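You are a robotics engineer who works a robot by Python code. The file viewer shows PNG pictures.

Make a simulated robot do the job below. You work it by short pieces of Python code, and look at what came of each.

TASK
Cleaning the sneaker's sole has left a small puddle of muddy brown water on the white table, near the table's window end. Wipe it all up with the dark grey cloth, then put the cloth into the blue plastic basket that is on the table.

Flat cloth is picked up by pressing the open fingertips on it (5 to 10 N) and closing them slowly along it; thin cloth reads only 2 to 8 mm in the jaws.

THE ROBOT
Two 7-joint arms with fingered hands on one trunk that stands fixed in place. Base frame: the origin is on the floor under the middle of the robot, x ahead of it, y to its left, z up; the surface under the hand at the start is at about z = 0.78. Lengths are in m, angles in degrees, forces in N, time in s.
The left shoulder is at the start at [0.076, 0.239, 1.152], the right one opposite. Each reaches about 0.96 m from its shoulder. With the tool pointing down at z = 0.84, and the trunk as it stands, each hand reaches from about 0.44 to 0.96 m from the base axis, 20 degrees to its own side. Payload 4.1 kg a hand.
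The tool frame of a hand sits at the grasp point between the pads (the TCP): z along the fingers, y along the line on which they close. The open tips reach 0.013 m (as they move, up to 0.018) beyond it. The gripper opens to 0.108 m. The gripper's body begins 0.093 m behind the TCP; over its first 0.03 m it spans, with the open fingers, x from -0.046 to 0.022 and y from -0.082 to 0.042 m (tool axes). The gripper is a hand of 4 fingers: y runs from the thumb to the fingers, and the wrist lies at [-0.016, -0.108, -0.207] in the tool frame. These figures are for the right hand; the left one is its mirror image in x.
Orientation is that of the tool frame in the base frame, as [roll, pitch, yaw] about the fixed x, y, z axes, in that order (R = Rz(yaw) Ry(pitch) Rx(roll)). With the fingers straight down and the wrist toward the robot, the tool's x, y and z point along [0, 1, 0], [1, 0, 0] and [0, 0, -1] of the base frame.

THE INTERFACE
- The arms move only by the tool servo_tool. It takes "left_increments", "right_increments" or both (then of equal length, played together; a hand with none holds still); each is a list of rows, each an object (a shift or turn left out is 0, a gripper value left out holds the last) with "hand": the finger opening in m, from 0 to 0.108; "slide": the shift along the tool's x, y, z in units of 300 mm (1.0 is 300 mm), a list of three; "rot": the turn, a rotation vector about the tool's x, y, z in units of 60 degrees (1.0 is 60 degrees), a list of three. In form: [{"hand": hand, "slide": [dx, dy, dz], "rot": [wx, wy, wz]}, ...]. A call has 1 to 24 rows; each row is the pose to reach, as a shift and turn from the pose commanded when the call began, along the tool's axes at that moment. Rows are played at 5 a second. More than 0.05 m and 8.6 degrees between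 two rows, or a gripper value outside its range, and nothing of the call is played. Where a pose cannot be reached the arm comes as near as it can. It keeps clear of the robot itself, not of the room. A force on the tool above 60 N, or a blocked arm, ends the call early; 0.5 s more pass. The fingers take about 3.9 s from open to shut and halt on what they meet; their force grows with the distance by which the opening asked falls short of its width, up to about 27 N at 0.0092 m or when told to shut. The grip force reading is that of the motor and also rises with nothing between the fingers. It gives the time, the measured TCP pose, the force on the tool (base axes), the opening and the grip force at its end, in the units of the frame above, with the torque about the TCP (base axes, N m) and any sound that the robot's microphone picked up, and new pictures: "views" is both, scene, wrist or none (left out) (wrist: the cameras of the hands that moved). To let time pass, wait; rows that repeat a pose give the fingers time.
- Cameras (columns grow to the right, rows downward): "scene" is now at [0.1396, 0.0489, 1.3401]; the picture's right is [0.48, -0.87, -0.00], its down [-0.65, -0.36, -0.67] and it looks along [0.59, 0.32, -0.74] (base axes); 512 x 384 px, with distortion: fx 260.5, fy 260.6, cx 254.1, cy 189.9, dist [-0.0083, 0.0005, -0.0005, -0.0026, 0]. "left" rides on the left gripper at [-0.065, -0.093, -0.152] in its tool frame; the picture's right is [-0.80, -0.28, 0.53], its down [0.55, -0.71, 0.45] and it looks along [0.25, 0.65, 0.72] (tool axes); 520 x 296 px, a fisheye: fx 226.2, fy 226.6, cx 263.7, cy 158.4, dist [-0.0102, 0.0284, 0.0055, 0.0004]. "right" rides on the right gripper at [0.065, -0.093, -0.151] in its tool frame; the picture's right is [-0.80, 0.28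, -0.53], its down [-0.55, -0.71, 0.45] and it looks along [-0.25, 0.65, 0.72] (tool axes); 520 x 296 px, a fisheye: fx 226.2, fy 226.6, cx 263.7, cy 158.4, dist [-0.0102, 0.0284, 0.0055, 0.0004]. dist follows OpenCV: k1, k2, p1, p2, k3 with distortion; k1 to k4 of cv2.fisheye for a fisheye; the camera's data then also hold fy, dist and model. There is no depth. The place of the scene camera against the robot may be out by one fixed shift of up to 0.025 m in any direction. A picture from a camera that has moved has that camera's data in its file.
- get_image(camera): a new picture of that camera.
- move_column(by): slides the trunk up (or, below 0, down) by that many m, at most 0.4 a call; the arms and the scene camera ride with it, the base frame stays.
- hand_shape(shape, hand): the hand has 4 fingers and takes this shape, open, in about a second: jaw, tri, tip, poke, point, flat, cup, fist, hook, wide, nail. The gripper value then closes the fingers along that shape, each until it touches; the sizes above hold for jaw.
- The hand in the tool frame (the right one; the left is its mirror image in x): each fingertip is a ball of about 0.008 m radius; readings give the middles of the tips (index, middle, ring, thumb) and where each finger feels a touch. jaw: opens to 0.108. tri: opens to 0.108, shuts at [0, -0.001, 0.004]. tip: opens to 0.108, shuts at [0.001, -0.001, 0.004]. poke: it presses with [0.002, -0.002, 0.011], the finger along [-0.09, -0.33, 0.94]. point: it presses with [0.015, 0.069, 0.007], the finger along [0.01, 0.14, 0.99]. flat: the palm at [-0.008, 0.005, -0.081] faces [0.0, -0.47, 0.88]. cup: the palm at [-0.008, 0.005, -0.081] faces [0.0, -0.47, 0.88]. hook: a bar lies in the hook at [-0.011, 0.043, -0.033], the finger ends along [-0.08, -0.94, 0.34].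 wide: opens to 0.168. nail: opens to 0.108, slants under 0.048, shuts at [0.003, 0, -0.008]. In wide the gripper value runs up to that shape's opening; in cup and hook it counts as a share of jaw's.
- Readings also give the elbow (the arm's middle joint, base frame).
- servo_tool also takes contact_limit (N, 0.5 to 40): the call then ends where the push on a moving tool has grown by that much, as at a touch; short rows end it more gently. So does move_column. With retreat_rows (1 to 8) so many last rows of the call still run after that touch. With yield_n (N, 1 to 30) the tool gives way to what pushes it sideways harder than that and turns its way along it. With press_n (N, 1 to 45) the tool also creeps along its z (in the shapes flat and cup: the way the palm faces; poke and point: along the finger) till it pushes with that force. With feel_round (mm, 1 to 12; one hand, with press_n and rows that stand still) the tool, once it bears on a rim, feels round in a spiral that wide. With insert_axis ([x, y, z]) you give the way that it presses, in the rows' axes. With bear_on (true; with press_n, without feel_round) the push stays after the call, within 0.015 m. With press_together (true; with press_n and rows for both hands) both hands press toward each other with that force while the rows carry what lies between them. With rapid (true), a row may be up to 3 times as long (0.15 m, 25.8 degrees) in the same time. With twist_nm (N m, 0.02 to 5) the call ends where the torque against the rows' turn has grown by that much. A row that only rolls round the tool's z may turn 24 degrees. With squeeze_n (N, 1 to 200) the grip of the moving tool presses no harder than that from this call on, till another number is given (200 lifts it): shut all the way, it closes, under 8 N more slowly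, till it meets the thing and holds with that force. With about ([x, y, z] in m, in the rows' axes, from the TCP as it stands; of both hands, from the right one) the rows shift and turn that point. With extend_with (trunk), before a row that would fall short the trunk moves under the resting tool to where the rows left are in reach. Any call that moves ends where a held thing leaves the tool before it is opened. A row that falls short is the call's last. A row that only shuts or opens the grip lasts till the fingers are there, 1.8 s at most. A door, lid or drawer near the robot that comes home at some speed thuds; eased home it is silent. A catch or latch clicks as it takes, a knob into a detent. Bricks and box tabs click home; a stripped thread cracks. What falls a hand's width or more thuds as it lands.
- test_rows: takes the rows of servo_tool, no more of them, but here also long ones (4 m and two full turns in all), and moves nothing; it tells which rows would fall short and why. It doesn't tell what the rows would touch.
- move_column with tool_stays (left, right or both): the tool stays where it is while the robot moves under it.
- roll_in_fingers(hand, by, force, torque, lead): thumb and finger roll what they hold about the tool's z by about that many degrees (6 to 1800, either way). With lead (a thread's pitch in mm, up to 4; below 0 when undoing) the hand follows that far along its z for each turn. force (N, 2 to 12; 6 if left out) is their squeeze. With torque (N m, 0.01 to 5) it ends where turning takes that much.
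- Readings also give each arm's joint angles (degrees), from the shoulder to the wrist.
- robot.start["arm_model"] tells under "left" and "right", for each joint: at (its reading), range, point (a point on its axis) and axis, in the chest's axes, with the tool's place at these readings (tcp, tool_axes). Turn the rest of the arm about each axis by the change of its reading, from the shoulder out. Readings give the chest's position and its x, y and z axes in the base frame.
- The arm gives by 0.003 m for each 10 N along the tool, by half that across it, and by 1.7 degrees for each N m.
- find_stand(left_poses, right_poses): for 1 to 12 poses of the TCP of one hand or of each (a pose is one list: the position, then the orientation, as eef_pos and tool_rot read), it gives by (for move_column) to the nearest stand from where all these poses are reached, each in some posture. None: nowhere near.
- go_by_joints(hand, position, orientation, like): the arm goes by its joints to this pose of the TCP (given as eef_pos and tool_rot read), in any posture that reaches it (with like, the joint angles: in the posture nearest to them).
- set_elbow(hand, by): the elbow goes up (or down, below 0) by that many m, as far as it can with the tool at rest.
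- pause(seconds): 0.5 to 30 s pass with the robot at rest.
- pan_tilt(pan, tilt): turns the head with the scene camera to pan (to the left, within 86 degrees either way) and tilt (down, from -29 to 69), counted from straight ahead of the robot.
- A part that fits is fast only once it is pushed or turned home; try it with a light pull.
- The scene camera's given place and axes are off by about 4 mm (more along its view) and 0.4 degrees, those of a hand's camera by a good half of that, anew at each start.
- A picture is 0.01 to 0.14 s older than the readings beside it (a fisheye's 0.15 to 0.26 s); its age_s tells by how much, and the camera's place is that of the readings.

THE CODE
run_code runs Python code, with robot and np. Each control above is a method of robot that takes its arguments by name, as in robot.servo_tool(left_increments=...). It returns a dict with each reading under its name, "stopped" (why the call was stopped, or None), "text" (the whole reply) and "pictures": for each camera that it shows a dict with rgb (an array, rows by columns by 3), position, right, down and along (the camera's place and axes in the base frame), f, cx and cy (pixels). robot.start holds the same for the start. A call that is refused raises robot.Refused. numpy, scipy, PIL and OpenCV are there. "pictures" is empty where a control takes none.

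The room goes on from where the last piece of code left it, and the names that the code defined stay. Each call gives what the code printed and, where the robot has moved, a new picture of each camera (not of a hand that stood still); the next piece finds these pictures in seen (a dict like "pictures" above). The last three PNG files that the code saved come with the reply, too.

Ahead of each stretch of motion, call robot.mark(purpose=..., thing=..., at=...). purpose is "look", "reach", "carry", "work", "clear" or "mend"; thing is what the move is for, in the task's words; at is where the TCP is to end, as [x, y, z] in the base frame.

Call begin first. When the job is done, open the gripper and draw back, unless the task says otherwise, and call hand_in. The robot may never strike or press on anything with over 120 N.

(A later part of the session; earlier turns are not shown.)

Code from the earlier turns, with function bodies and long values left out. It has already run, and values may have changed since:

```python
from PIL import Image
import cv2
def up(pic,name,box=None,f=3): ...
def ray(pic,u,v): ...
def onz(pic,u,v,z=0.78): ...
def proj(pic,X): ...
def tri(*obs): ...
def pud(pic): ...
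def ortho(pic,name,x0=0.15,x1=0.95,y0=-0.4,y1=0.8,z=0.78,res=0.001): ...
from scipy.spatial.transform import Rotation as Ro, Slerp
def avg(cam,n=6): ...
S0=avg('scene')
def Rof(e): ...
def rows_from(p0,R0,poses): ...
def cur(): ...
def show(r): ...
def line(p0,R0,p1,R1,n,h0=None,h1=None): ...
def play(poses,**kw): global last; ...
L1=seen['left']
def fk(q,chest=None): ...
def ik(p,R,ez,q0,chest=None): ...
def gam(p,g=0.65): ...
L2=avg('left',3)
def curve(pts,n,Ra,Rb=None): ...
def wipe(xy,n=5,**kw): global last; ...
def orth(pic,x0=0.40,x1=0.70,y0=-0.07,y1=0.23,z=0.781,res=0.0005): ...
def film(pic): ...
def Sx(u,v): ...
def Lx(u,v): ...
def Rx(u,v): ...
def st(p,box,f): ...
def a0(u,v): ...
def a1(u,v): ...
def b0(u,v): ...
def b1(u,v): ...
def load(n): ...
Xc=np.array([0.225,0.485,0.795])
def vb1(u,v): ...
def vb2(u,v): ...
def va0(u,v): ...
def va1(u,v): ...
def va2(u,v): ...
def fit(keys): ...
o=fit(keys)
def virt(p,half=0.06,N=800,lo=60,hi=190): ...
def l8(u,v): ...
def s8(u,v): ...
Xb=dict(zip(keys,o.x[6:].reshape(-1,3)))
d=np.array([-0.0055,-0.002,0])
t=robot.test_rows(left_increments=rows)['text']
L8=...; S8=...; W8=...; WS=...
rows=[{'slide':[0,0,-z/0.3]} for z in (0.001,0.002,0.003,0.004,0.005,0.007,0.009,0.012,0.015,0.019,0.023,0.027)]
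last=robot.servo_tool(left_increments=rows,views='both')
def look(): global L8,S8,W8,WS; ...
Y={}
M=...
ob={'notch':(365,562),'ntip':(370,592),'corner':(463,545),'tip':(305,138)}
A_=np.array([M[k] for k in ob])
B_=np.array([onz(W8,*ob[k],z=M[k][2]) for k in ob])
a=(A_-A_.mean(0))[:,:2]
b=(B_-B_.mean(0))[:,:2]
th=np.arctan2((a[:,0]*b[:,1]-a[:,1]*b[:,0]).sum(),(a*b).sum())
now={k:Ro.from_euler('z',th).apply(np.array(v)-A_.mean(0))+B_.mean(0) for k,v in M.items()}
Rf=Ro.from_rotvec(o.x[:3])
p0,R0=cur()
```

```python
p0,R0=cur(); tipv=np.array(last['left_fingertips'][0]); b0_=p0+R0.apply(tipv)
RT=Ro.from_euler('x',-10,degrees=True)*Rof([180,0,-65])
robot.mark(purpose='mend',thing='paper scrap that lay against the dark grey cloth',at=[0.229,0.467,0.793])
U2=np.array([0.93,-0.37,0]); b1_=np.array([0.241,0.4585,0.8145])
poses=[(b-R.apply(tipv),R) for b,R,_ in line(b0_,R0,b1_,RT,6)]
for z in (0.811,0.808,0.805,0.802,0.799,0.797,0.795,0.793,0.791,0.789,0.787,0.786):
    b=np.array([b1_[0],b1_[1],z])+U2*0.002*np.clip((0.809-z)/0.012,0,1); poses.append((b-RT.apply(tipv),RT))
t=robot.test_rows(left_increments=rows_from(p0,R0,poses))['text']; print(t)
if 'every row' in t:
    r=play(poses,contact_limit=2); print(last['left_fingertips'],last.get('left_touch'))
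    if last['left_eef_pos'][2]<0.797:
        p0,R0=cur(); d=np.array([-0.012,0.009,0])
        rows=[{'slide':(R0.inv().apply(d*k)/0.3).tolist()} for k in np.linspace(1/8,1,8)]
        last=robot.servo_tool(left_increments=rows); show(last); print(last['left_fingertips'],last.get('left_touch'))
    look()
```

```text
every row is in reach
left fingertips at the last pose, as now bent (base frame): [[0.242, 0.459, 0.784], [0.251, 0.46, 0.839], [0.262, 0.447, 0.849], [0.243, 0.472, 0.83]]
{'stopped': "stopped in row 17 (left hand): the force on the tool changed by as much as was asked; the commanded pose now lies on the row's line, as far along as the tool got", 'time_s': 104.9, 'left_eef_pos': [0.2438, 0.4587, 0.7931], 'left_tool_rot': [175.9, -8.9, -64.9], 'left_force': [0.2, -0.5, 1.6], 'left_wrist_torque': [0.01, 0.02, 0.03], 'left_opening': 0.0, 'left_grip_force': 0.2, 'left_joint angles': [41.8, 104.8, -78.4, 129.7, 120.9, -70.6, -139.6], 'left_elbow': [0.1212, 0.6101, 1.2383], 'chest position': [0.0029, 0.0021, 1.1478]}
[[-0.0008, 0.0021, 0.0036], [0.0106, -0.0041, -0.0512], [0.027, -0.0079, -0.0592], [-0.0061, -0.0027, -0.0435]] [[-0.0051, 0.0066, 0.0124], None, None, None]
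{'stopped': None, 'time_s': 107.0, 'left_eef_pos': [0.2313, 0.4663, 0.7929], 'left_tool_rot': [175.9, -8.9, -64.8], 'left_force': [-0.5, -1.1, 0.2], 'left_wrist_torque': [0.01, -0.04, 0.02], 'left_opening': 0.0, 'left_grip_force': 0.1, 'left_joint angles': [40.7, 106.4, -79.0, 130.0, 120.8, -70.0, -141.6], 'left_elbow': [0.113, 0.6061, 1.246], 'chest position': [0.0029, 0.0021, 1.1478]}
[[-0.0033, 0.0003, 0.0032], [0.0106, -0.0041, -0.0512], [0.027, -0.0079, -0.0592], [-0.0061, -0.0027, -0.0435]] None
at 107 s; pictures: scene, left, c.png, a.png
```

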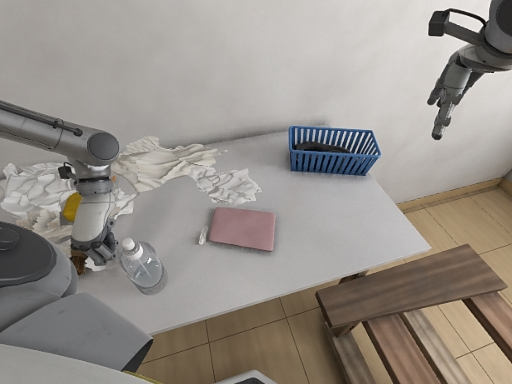

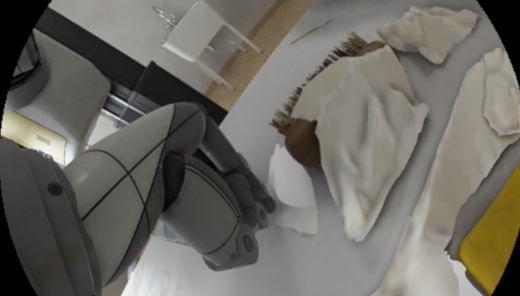

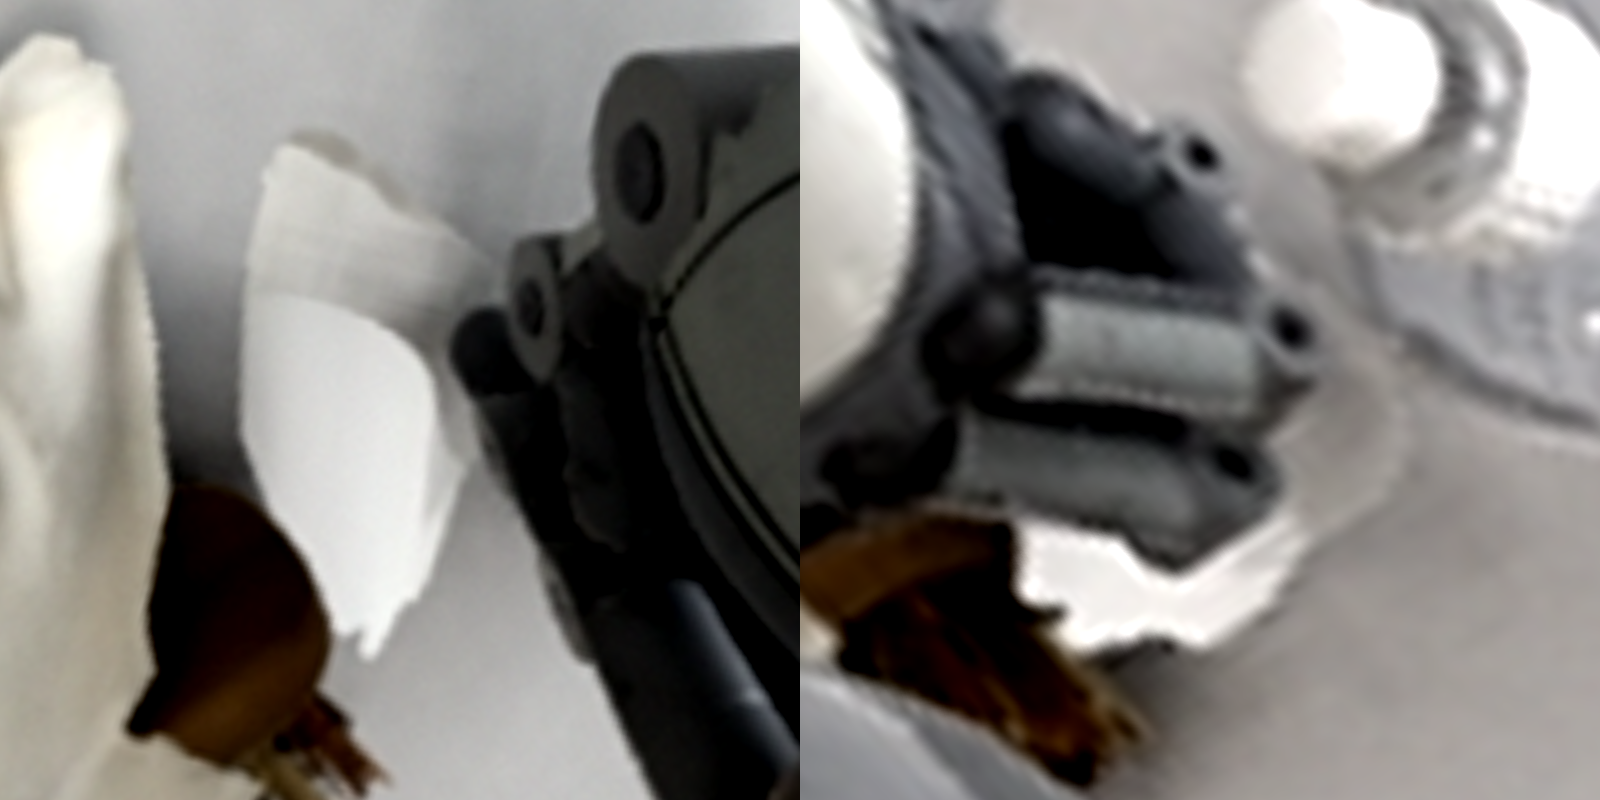

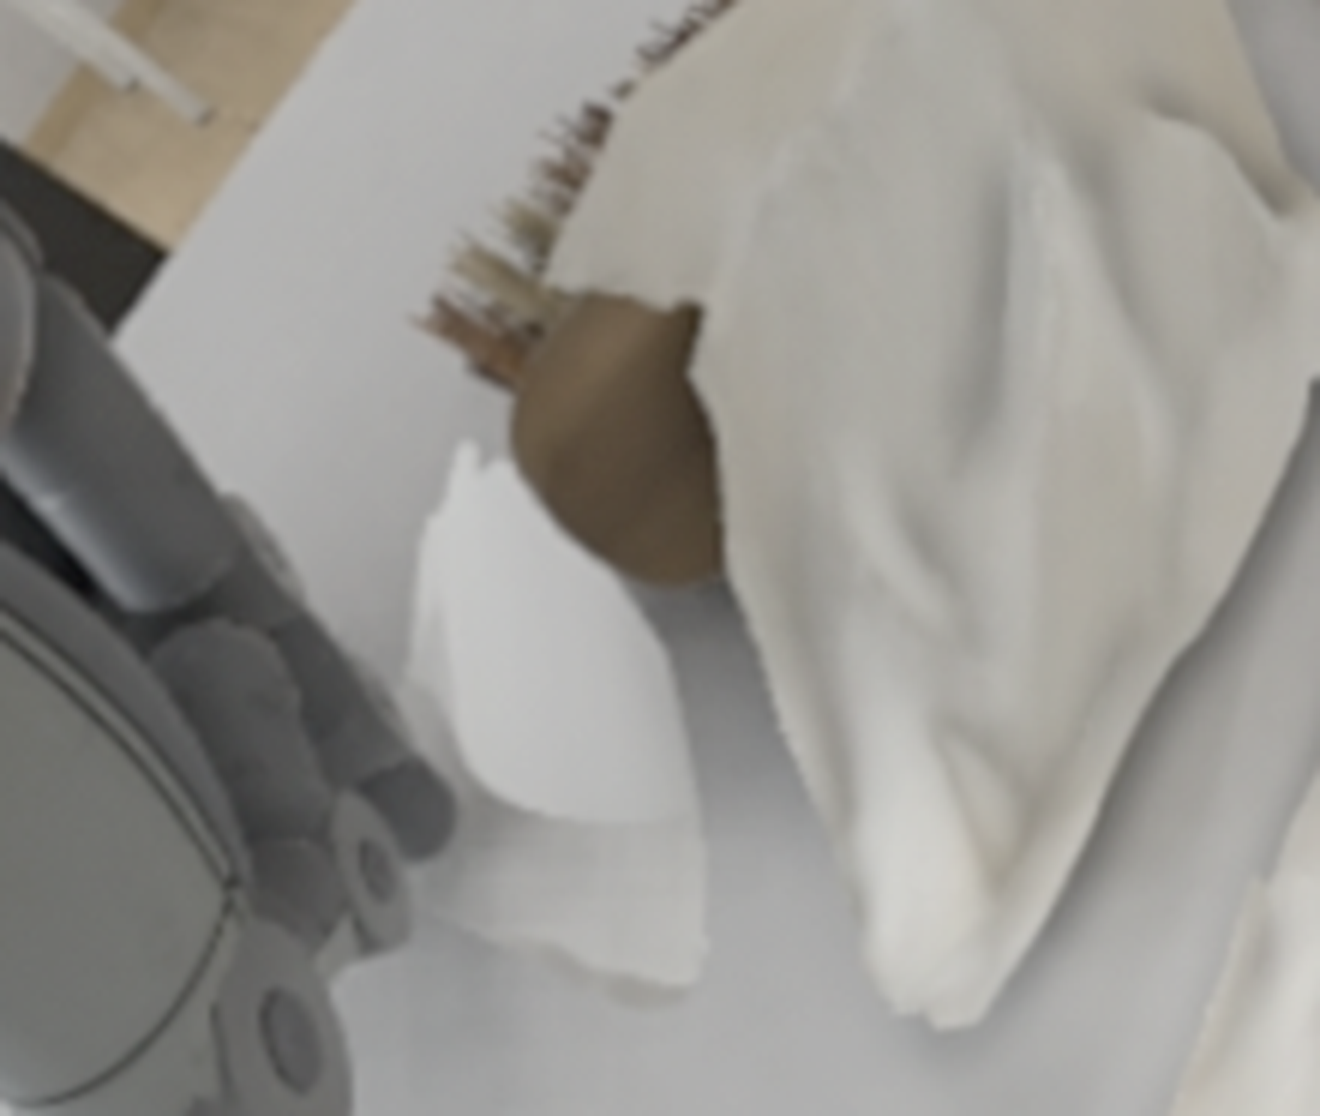

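```python
def pose(obs,tipuv,tipz):
    Y={}
    for n,(a,b) in obs.items():
        X,e=tri((W8,*a),(WS,b[0]-800,b[1])); Y[n]=X; print(n,X,e,'to old',(Xb[n]-X).round(4) if n in Xb else '', 'n',round(X[:2]@[-0.5,0.866],4))
    Y['tip']=onz(W8,*tipuv,z=tipz); print('tip',Y['tip'].round(4))
    ks=[k for k in Y if k in Xb]
    A_=np.array([Xb[k] for k in ks]);B_=np.array([Y[k] for k in ks])
    Rk,rs=Ro.align_vectors(B_-B_.mean(0),A_-A_.mean(0)); print('turn',round(np.degrees(Rk.magnitude()),1),Rk.as_rotvec(degrees=True).round(1),round(rs,4),(B_.mean(0)-A_.mean(0)).round(4))
pose({'notch':((362,626),(1063,612)),'ntip':((367,660),(1065,642)),'corner':((418,598),(1205,646)),'concave':((470,465),(1325,530)),'nleft':((335,635),(1025,595))},(298,132),0.785)
W0=virt(S0,lo=40,hi=190); Image.fromarray(np.hstack([W0['rgb'],WS['rgb']])).save('a.png')
print('bristle',tri((W8,388,785),(WS,345,730)))
```

```text
notch [0.193  0.493  0.8102] [0.0026, 0.0026] to old [0.0051 0.0095 0.0047] n 0.3304
ntip [0.188  0.4912 0.8114] [0.0021, 0.0021] to old [0.0046 0.0094 0.0056] n 0.3314
corner [0.1894 0.4743 0.7998] [0.0021, 0.0021] to old [-0.0013  0.013   0.0054] n 0.316
concave [0.2082 0.4625 0.7895] [0.0019, 0.0019] to old [-0.0072  0.0101  0.0044] n 0.2964
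nleft [0.1945 0.4991 0.8124] [0.0019, 0.0019] to old  n 0.335
tip [0.2603 0.5067 0.785 ]
turn 14.1 [-4.1 -6.7 11.7] 0.0043 [-0.0007 -0.0083 -0.0039]
bristle (array([0.1705, 0.479 , 0.8124]), [0.0046, 0.0046])
at 107 s; pictures: a.png
```

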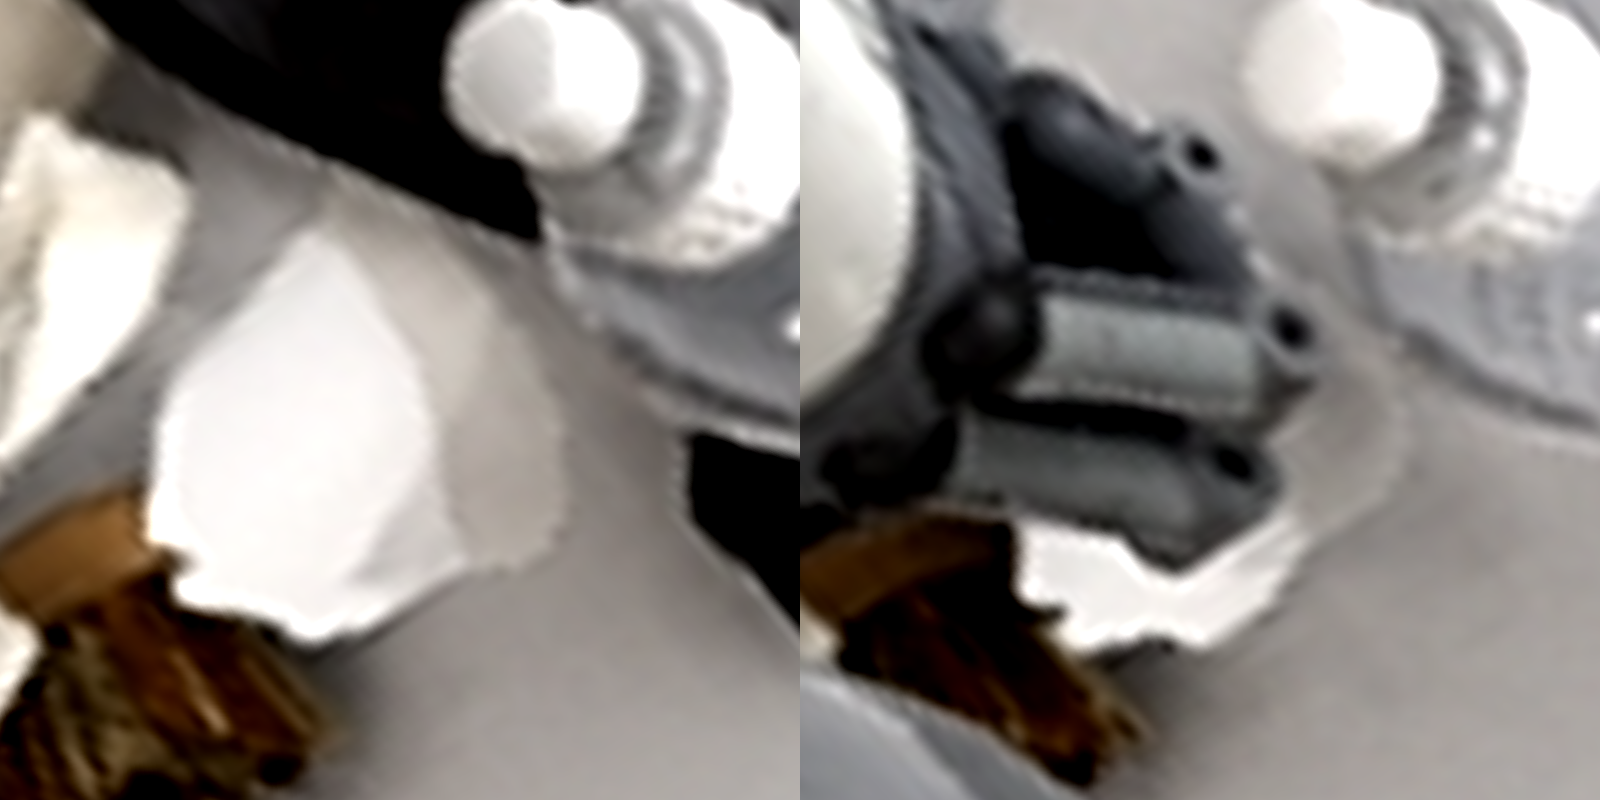

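```python
def plane(pic,P0,a,b,ra,rb,res=0.0001):
    A,Bb=np.meshgrid(np.arange(ra[0],ra[1],res),np.arange(rb[1],rb[0],-res))
    X=np.array(P0)+A[...,None]*np.array(a)+Bb[...,None]*np.array(b)
    uv=proj(pic,X.reshape(-1,3)).reshape(*A.shape,2).astype(np.float32)
    im=cv2.remap(gam(pic,0.5)['rgb'],uv[...,0],uv[...,1],cv2.INTER_CUBIC).copy()
    for z in np.arange(0.78,0.85,0.01):
        r_=int(round((rb[1]-z)/res)); cv2.line(im,(0,r_),(im.shape[1],r_),(0,160,0),1); cv2.putText(im,'%.2f'%z,(2,r_-2),0,0.5,(255,0,0),1)
    for n_ in np.arange(0.32,0.39,0.01):
        c=int(round((n_-ra[0])/res)); cv2.line(im,(c,0),(c,im.shape[0]),(0,160,0),1); cv2.putText(im,'%.2f'%n_,(c+2,14),0,0.5,(255,0,0),1)
    return im
nv=np.array([-0.5,0.866,0]); tv=np.array([0.866,0.5,0])
Image.fromarray(np.hstack([plane(L8,tv*t_,nv,[0,0,1],(0.31,0.39),(0.77,0.85)) for t_ in (0.438,0.422)])).save('a.png')
```

```text
at 107 s; pictures: a.png
```

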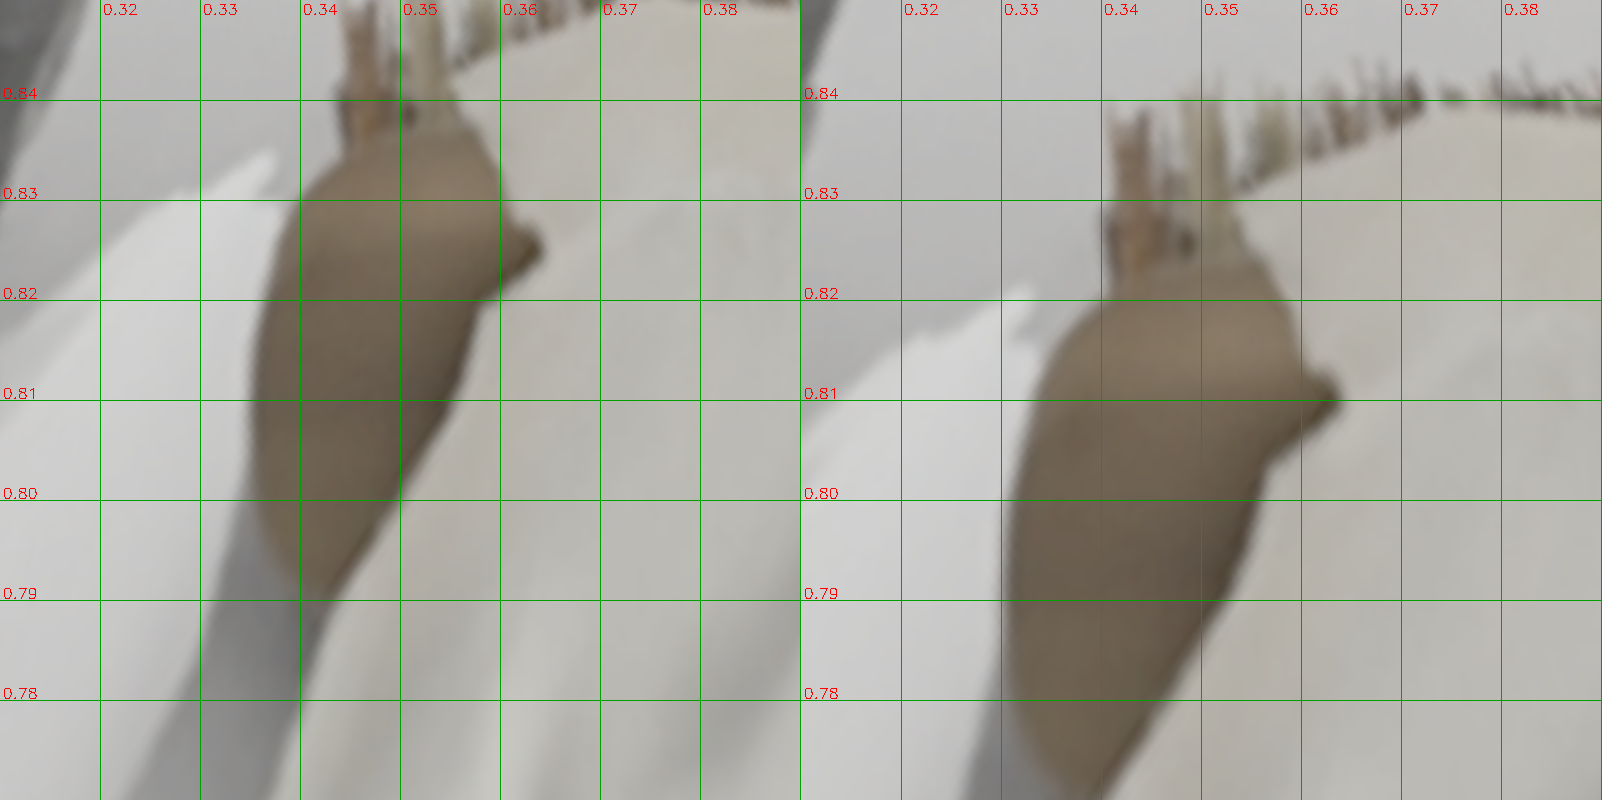

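```python
p0,R0=cur(); d=np.array([-0.004,0.004,0])
offs=[d*k+[0,0,-0.001] for k in np.linspace(1/5,1,5)]
offs+=[d+[0,0,z] for z in (0,0.001,0.002,0.003,0.004,0.005,0.007,0.009,0.012,0.015,0.019,0.023,0.027)]
rows=[{'slide':(R0.inv().apply(v)/0.3).tolist()} for v in offs]
last=robot.servo_tool(left_increments=rows); show(last)
look()
```

```text
{'stopped': None, 'time_s': 110.9, 'left_eef_pos': [0.2279, 0.4709, 0.8211], 'left_tool_rot': [176.0, -8.9, -64.8], 'left_force': [-0.1, -0.1, 0.3], 'left_wrist_torque': [0.02, 0.03, 0.02], 'left_opening': 0.0, 'left_grip_force': 0.1, 'left_joint angles': [41.7, 110.2, -77.3, 131.5, 123.4, -72.4, -142.7], 'left_elbow': [0.094, 0.6057, 1.2637], 'chest position': [0.0028, 0.0021, 1.1478]}
at 111 s; pictures: scene, left, c.png, a.png
```

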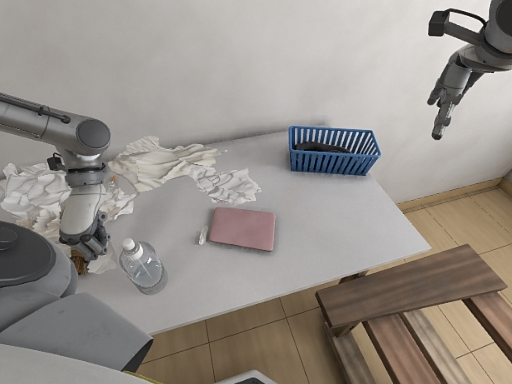

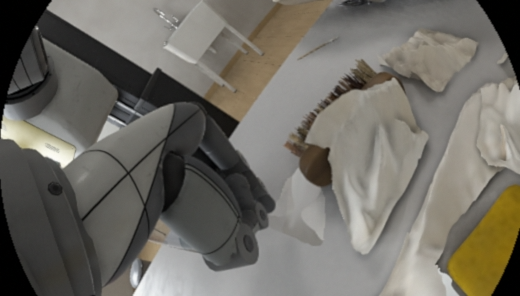

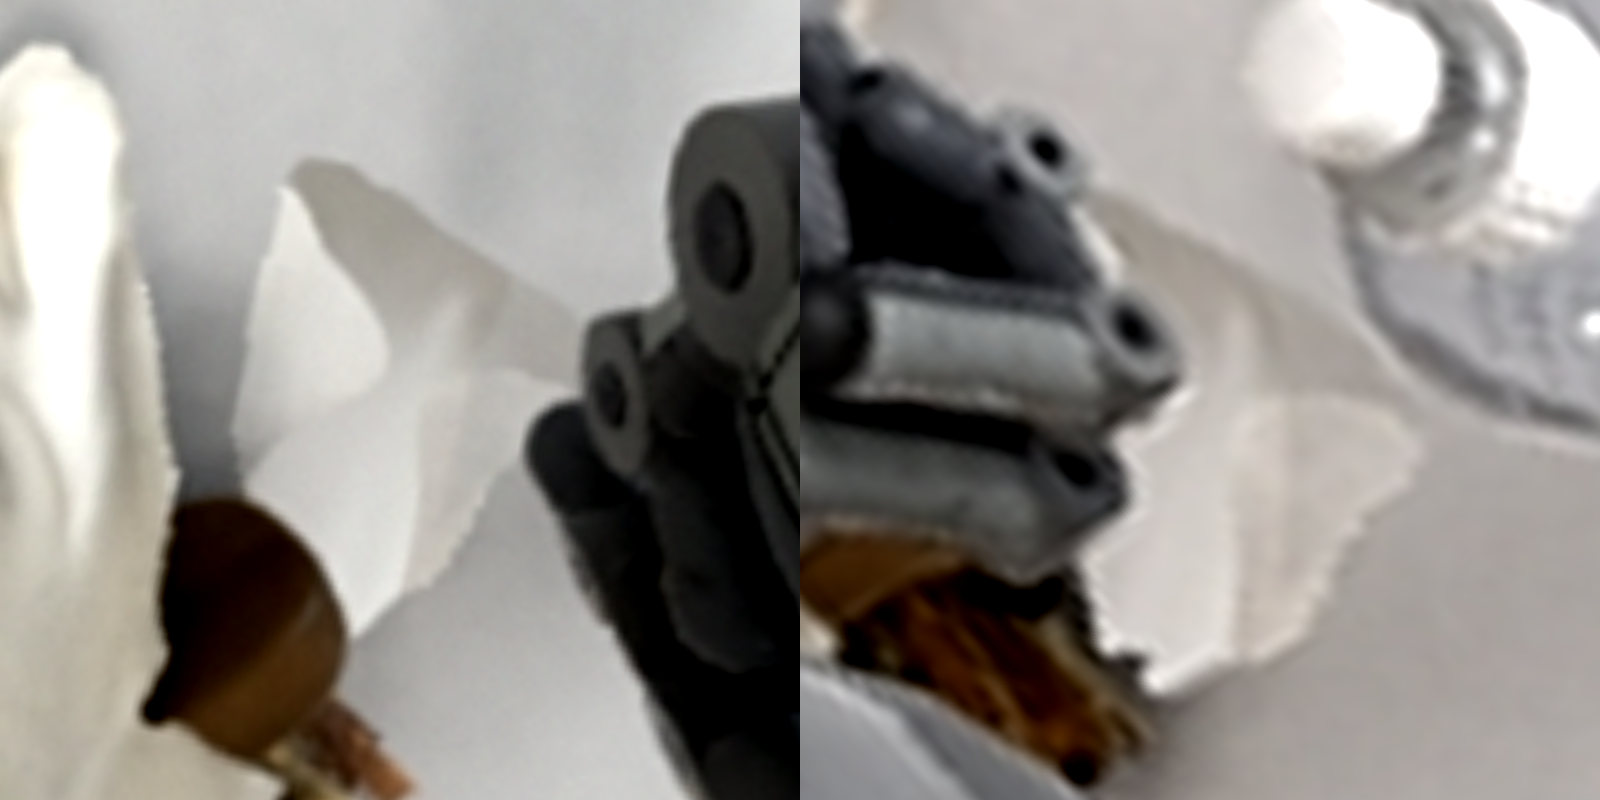

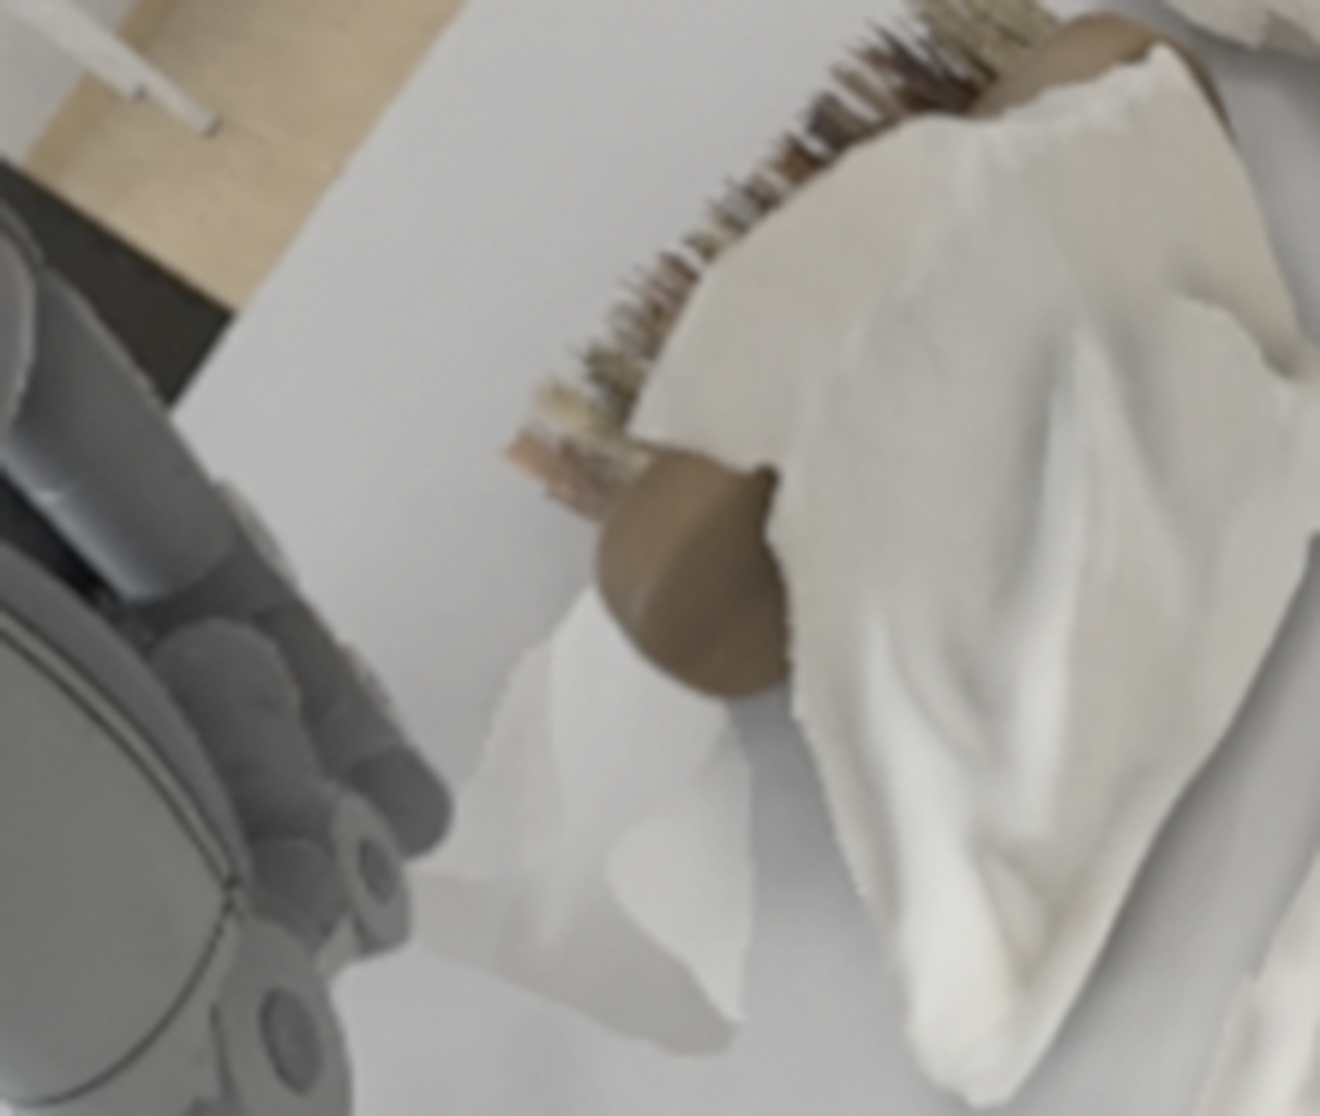

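```python
ref={'ntip':onz(*va2(1440,1078),M['ntip'][2]),'corner':onz(*va2(1528,1068),M['corner'][2]),'right':onz(*va2(1652,940),M['right'][2]),'notch':onz(*va2(1437,1047),M['notch'][2])}
def flatpose(sc,hd):
    A_=[M[k] for k in sc]+[M[k] for k in hd]
    B_=[np.array(M[k])+onz(WS,v[0]-800,v[1],M[k][2])-ref[k] for k,v in sc.items()]+[onz(W8,*v,z=M[k][2]) for k,v in hd.items()]
    A_=np.array(A_);B_=np.array(B_); print(B_.round(4))
    a=(A_-A_.mean(0))[:,:2];b=(B_-B_.mean(0))[:,:2]
    th=np.arctan2((a[:,0]*b[:,1]-a[:,1]*b[:,0]).sum(),(a*b).sum()); print('yaw vs first flat pose',np.degrees(th))
    now={k:Ro.from_euler('z',th).apply(np.array(v)-A_.mean(0))+B_.mean(0) for k,v in M.items()}
    for k in now: print(k,now[k].round(4),'n,t',round(now[k]@nv,4),round(now[k]@tv,4))
    return now,th
now,th=flatpose({'ntip':(1156,695),'corner':(1272,662),'right':(1424,440),'notch':(1148,657)},{'tip':(297,160),'corner':(433,585)})
# bottle width from the hand picture L1
bt=np.array([0.2373,0.352])
for u,v in ((1105/3,240/3),(1293/3,240/3),(1135/3,390/3),(1290/3,390/3)):
    c,d=ray(L1,u,v); dd=d[:2]/np.linalg.norm(d[:2]); w_=bt-c[:2]; print('radius',round(abs(w_[0]*dd[1]-w_[1]*dd[0]),4),'z',round(c[2]+d[2]*(w_@dd)/np.linalg.norm(d[:2]),3))
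print('bottle foot', onz(L1,1215/3,490/3,0.783), onz(L2,1215/3,372/3,0.783))
```

```text
[[0.1847 0.4868 0.7938]
 [0.1897 0.4705 0.7883]
 [0.2292 0.4455 0.7965]
 [0.1889 0.4895 0.7945]
 [0.2591 0.5095 0.7961]
 [0.1892 0.4662 0.7883]]
yaw vs first flat pose 11.451198192226052
notch [0.1891 0.4883 0.7945] n,t 0.3283 0.4079
ntip [0.1848 0.4854 0.7938] n,t 0.3279 0.4027
corner [0.1903 0.469  0.7883] n,t 0.311 0.3993
tip [0.2591 0.5091 0.7961] n,t 0.3113 0.4789
edge [0.2454 0.4731 0.8003] n,t 0.2869 0.4491
right [0.2273 0.4473 0.7965] n,t 0.2737 0.4205
right2 [0.234  0.4524 0.8024] n,t 0.2747 0.4289
crease [0.2312 0.4703 0.7909] n,t 0.2916 0.4354
radius 0.0277 z 0.9
radius 0.0323 z 0.893
radius 0.031 z 0.818
radius 0.0342 z 0.813
bottle foot [0.24020187 0.38616263 0.783     ] [0.23594678 0.3825457  0.783     ]
at 111 s; pictures: none, as the robot has not moved
```

```python
def pin(b1_,R,Uv,n=7,out=0.002):
    p0,R0=cur(); tipv=np.array(last['left_fingertips'][0]); b0_=p0+R0.apply(tipv)
    poses=[(b-Rr_.apply(tipv),Rr_) for b,Rr_,_ in line(b0_,R0,[b1_[0],b1_[1],0.8145],R,n)]
    for z in (0.811,0.808,0.805,0.802,0.799,0.797,0.795,0.793,0.791,0.789,0.787,0.786):
        b=np.array([b1_[0],b1_[1],z])+np.array(Uv)*out*np.clip((0.809-z)/0.012,0,1); poses.append((b-R.apply(tipv),R))
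    t=robot.test_rows(left_increments=rows_from(p0,R0,poses))['text']
    assert 'every row' in t,t
    play(poses,contact_limit=2); print(last['left_fingertips'],last.get('left_touch'))
def offs_move(offs):
    global last
    p0,R0=cur()
    last=robot.servo_tool(left_increments=[{'slide':(R0.inv().apply(v)/0.3).tolist()} for v in offs]); show(last)
robot.mark(purpose='mend',thing='paper scrap that lay against the dark grey cloth',at=[0.262,0.48,0.793])
pin([0.250,0.498],Rof([180,0,-72]),[0.89,-0.46,0],n=8,out=0.001)
if last['left_eef_pos'][2]<0.798:
    d=np.array([0.012,-0.019,0])
    offs_move([d*k for k in np.linspace(0.1,1,10)]+[d+[0,0,z] for z in (0.001,0.003,0.005,0.008,0.012,0.016,0.02,0.024,0.027)])
look()
```

```text
{'stopped': "stopped in row 19 (left hand): the force on the tool changed by as much as was asked; the commanded pose now lies on the row's line, as far along as the tool got", 'time_s': 115.4, 'left_eef_pos': [0.2515, 0.4974, 0.7924], 'left_tool_rot': [179.8, -0.1, -72.1], 'left_force': [-0.6, 0.0, 0.6], 'left_wrist_torque': [-0.03, 0.02, 0.0], 'left_opening': 0.0, 'left_grip_force': 0.0, 'left_joint angles': [40.7, 104.1, -76.6, 131.0, 109.5, -75.8, -134.3], 'left_elbow': [0.1262, 0.6094, 1.232], 'chest position': [0.003, 0.002, 1.1478]}
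[[-0.0019, 0.0013, 0.0035], [0.0106, -0.0041, -0.0512], [0.027, -0.0079, -0.0592], [-0.0061, -0.0027, -0.0435]] [[-0.0052, 0.0049, 0.0123], None, None, None]
{'stopped': None, 'time_s': 119.5, 'left_eef_pos': [0.2615, 0.4768, 0.8183], 'left_tool_rot': [179.8, -0.1, -72.1], 'left_force': [-0.1, 0.3, 1.2], 'left_wrist_torque': [0.0, 0.04, 0.04], 'left_opening': 0.0, 'left_grip_force': 0.0, 'left_joint angles': [43.4, 104.7, -73.6, 133.5, 112.7, -78.8, -130.9], 'left_elbow': [0.1221, 0.61, 1.2412], 'chest position': [0.0028, 0.002, 1.1478]}
at 119 s; pictures: scene, left, c.png, a.png
```

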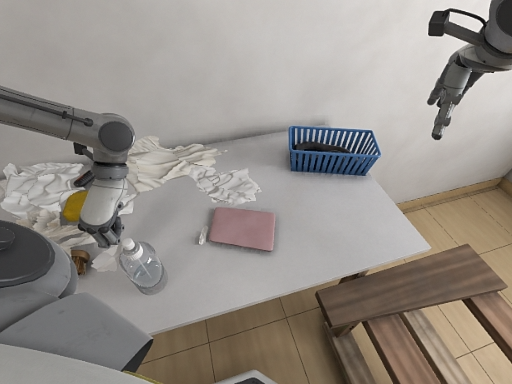

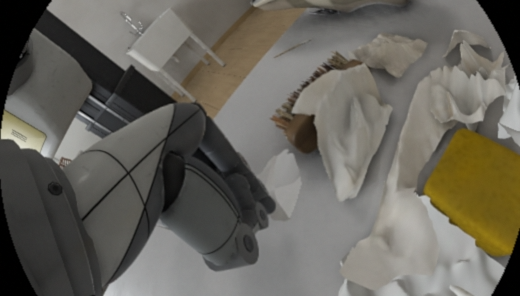

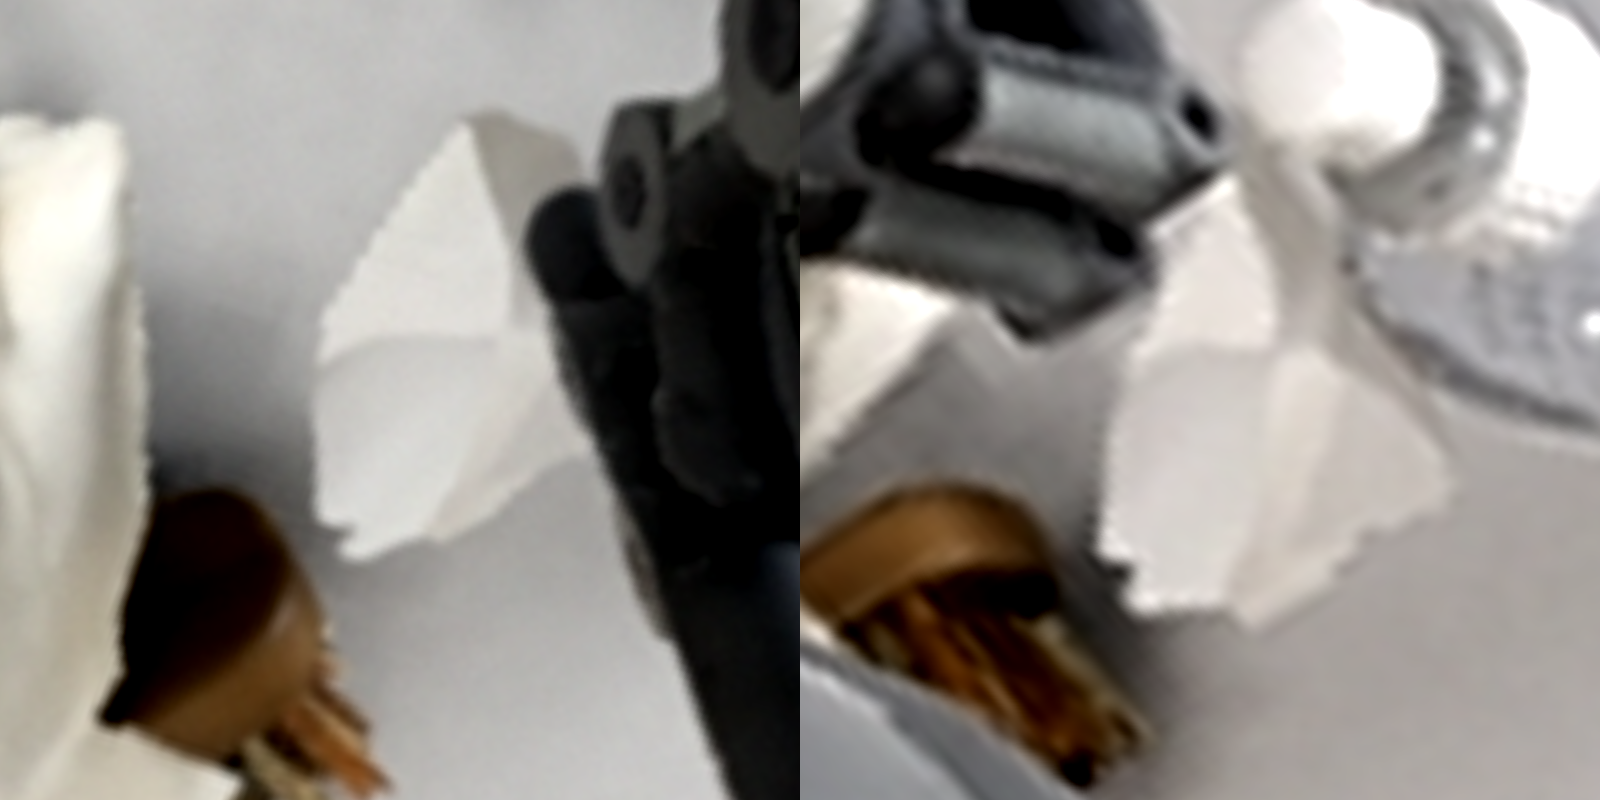

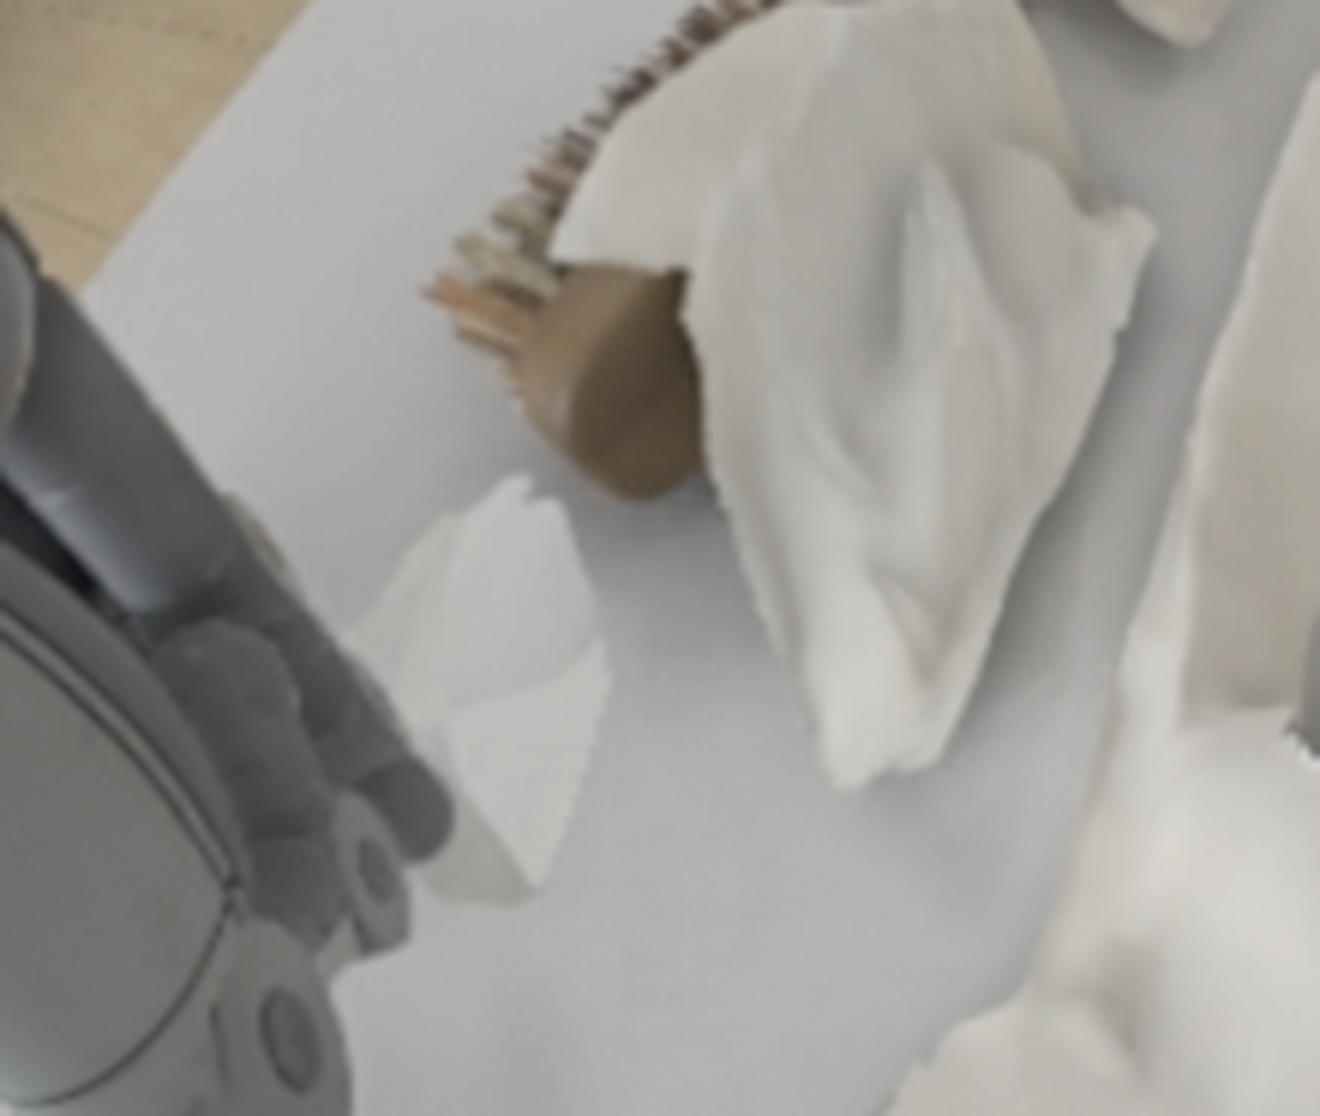

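```python
M['nleft']=[0.1975,0.503,0.7945]
now,th=flatpose({'ntip':(1133,615),'corner':(1255,628),'right':(1455,485),'notch':(1135,570)},{'tip':(470,117),'corner':(443,545),'ntip':(345,560),'notch':(356,526)})
p0,R0=cur(); print('ball',p0+R0.apply(last['left_fingertips'][0]))
```

```text
[[0.1966 0.4927 0.7938]
 [0.1947 0.4743 0.7883]
 [0.2227 0.4394 0.7965]
 [0.2019 0.4936 0.7945]
 [0.2702 0.4846 0.7961]
 [0.1925 0.4681 0.7883]
 [0.1944 0.4877 0.7938]
 [0.2016 0.4874 0.7945]]
yaw vs first flat pose -9.406119523273055
notch [0.2003 0.4905 0.7945] n,t 0.3247 0.4187
ntip [0.1952 0.4894 0.7938] n,t 0.3262 0.4137
corner [0.1945 0.4721 0.7883] n,t 0.3116 0.4045
tip [0.2731 0.4851 0.7961] n,t 0.2835 0.479
edge [0.2475 0.4563 0.8003] n,t 0.2714 0.4425
right [0.2214 0.4387 0.7965] n,t 0.2692 0.4111
right2 [0.2295 0.441  0.8024] n,t 0.2672 0.4192
crease [0.2332 0.4587 0.7909] n,t 0.2806 0.4314
nleft [0.2009 0.4967 0.7945] n,t 0.3297 0.4224
ball [0.26091146 0.47891686 0.81559583]
at 119 s; pictures: none, as the robot has not moved
```

```python
robot.mark(purpose='mend',thing='paper scrap that lay against the dark grey cloth',at=[0.24,0.465,0.793])
pin([0.2435,0.4535],RT,[0.67,-0.74,0],n=7,out=0.003)
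if last['left_eef_pos'][2]<0.798:
    d=nv*0.011+tv*0.002
    offs_move([d*k for k in np.linspace(1/8,1,8)])
look()
Image.fromarray(np.hstack([plane(L8,tv*t_,nv,[0,0,1],(0.30,0.38),(0.77,0.85)) for t_ in (0.434,0.422)])).save('b.png')
```

```text
{'stopped': "stopped in row 19 (left hand): the force on the tool changed by as much as was asked; the commanded pose now lies on the row's line, as far along as the tool got", 'time_s': 123.9, 'left_eef_pos': [0.249, 0.4493, 0.7914], 'left_tool_rot': [175.8, -9.1, -64.4], 'left_force': [0.1, -0.9, 0.5], 'left_wrist_torque': [-0.03, -0.02, 0.02], 'left_opening': 0.0, 'left_grip_force': 0.0, 'left_joint angles': [39.7, 103.9, -75.2, 130.1, 121.0, -70.7, -137.8], 'left_elbow': [0.1212, 0.6143, 1.2331], 'chest position': [0.0029, 0.0021, 1.1478]}
[[-0.0028, 0.0007, 0.0027], [0.0106, -0.0041, -0.0512], [0.027, -0.0079, -0.0592], [-0.0061, -0.0027, -0.0435]] [[-0.0052, 0.0035, 0.0113], None, None, None]
{'stopped': None, 'time_s': 125.9, 'left_eef_pos': [0.2461, 0.46, 0.792], 'left_tool_rot': [175.8, -9.1, -64.4], 'left_force': [-0.6, -0.5, -0.6], 'left_wrist_torque': [-0.03, -0.01, 0.02], 'left_opening': 0.0, 'left_grip_force': 0.0, 'left_joint angles': [39.1, 104.7, -75.4, 129.1, 121.3, -71.0, -139.7], 'left_elbow': [0.1209, 0.6096, 1.234], 'chest position': [0.0029, 0.0021, 1.1478]}
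at 126 s; pictures: scene, left, c.png, a.png, b.png
```

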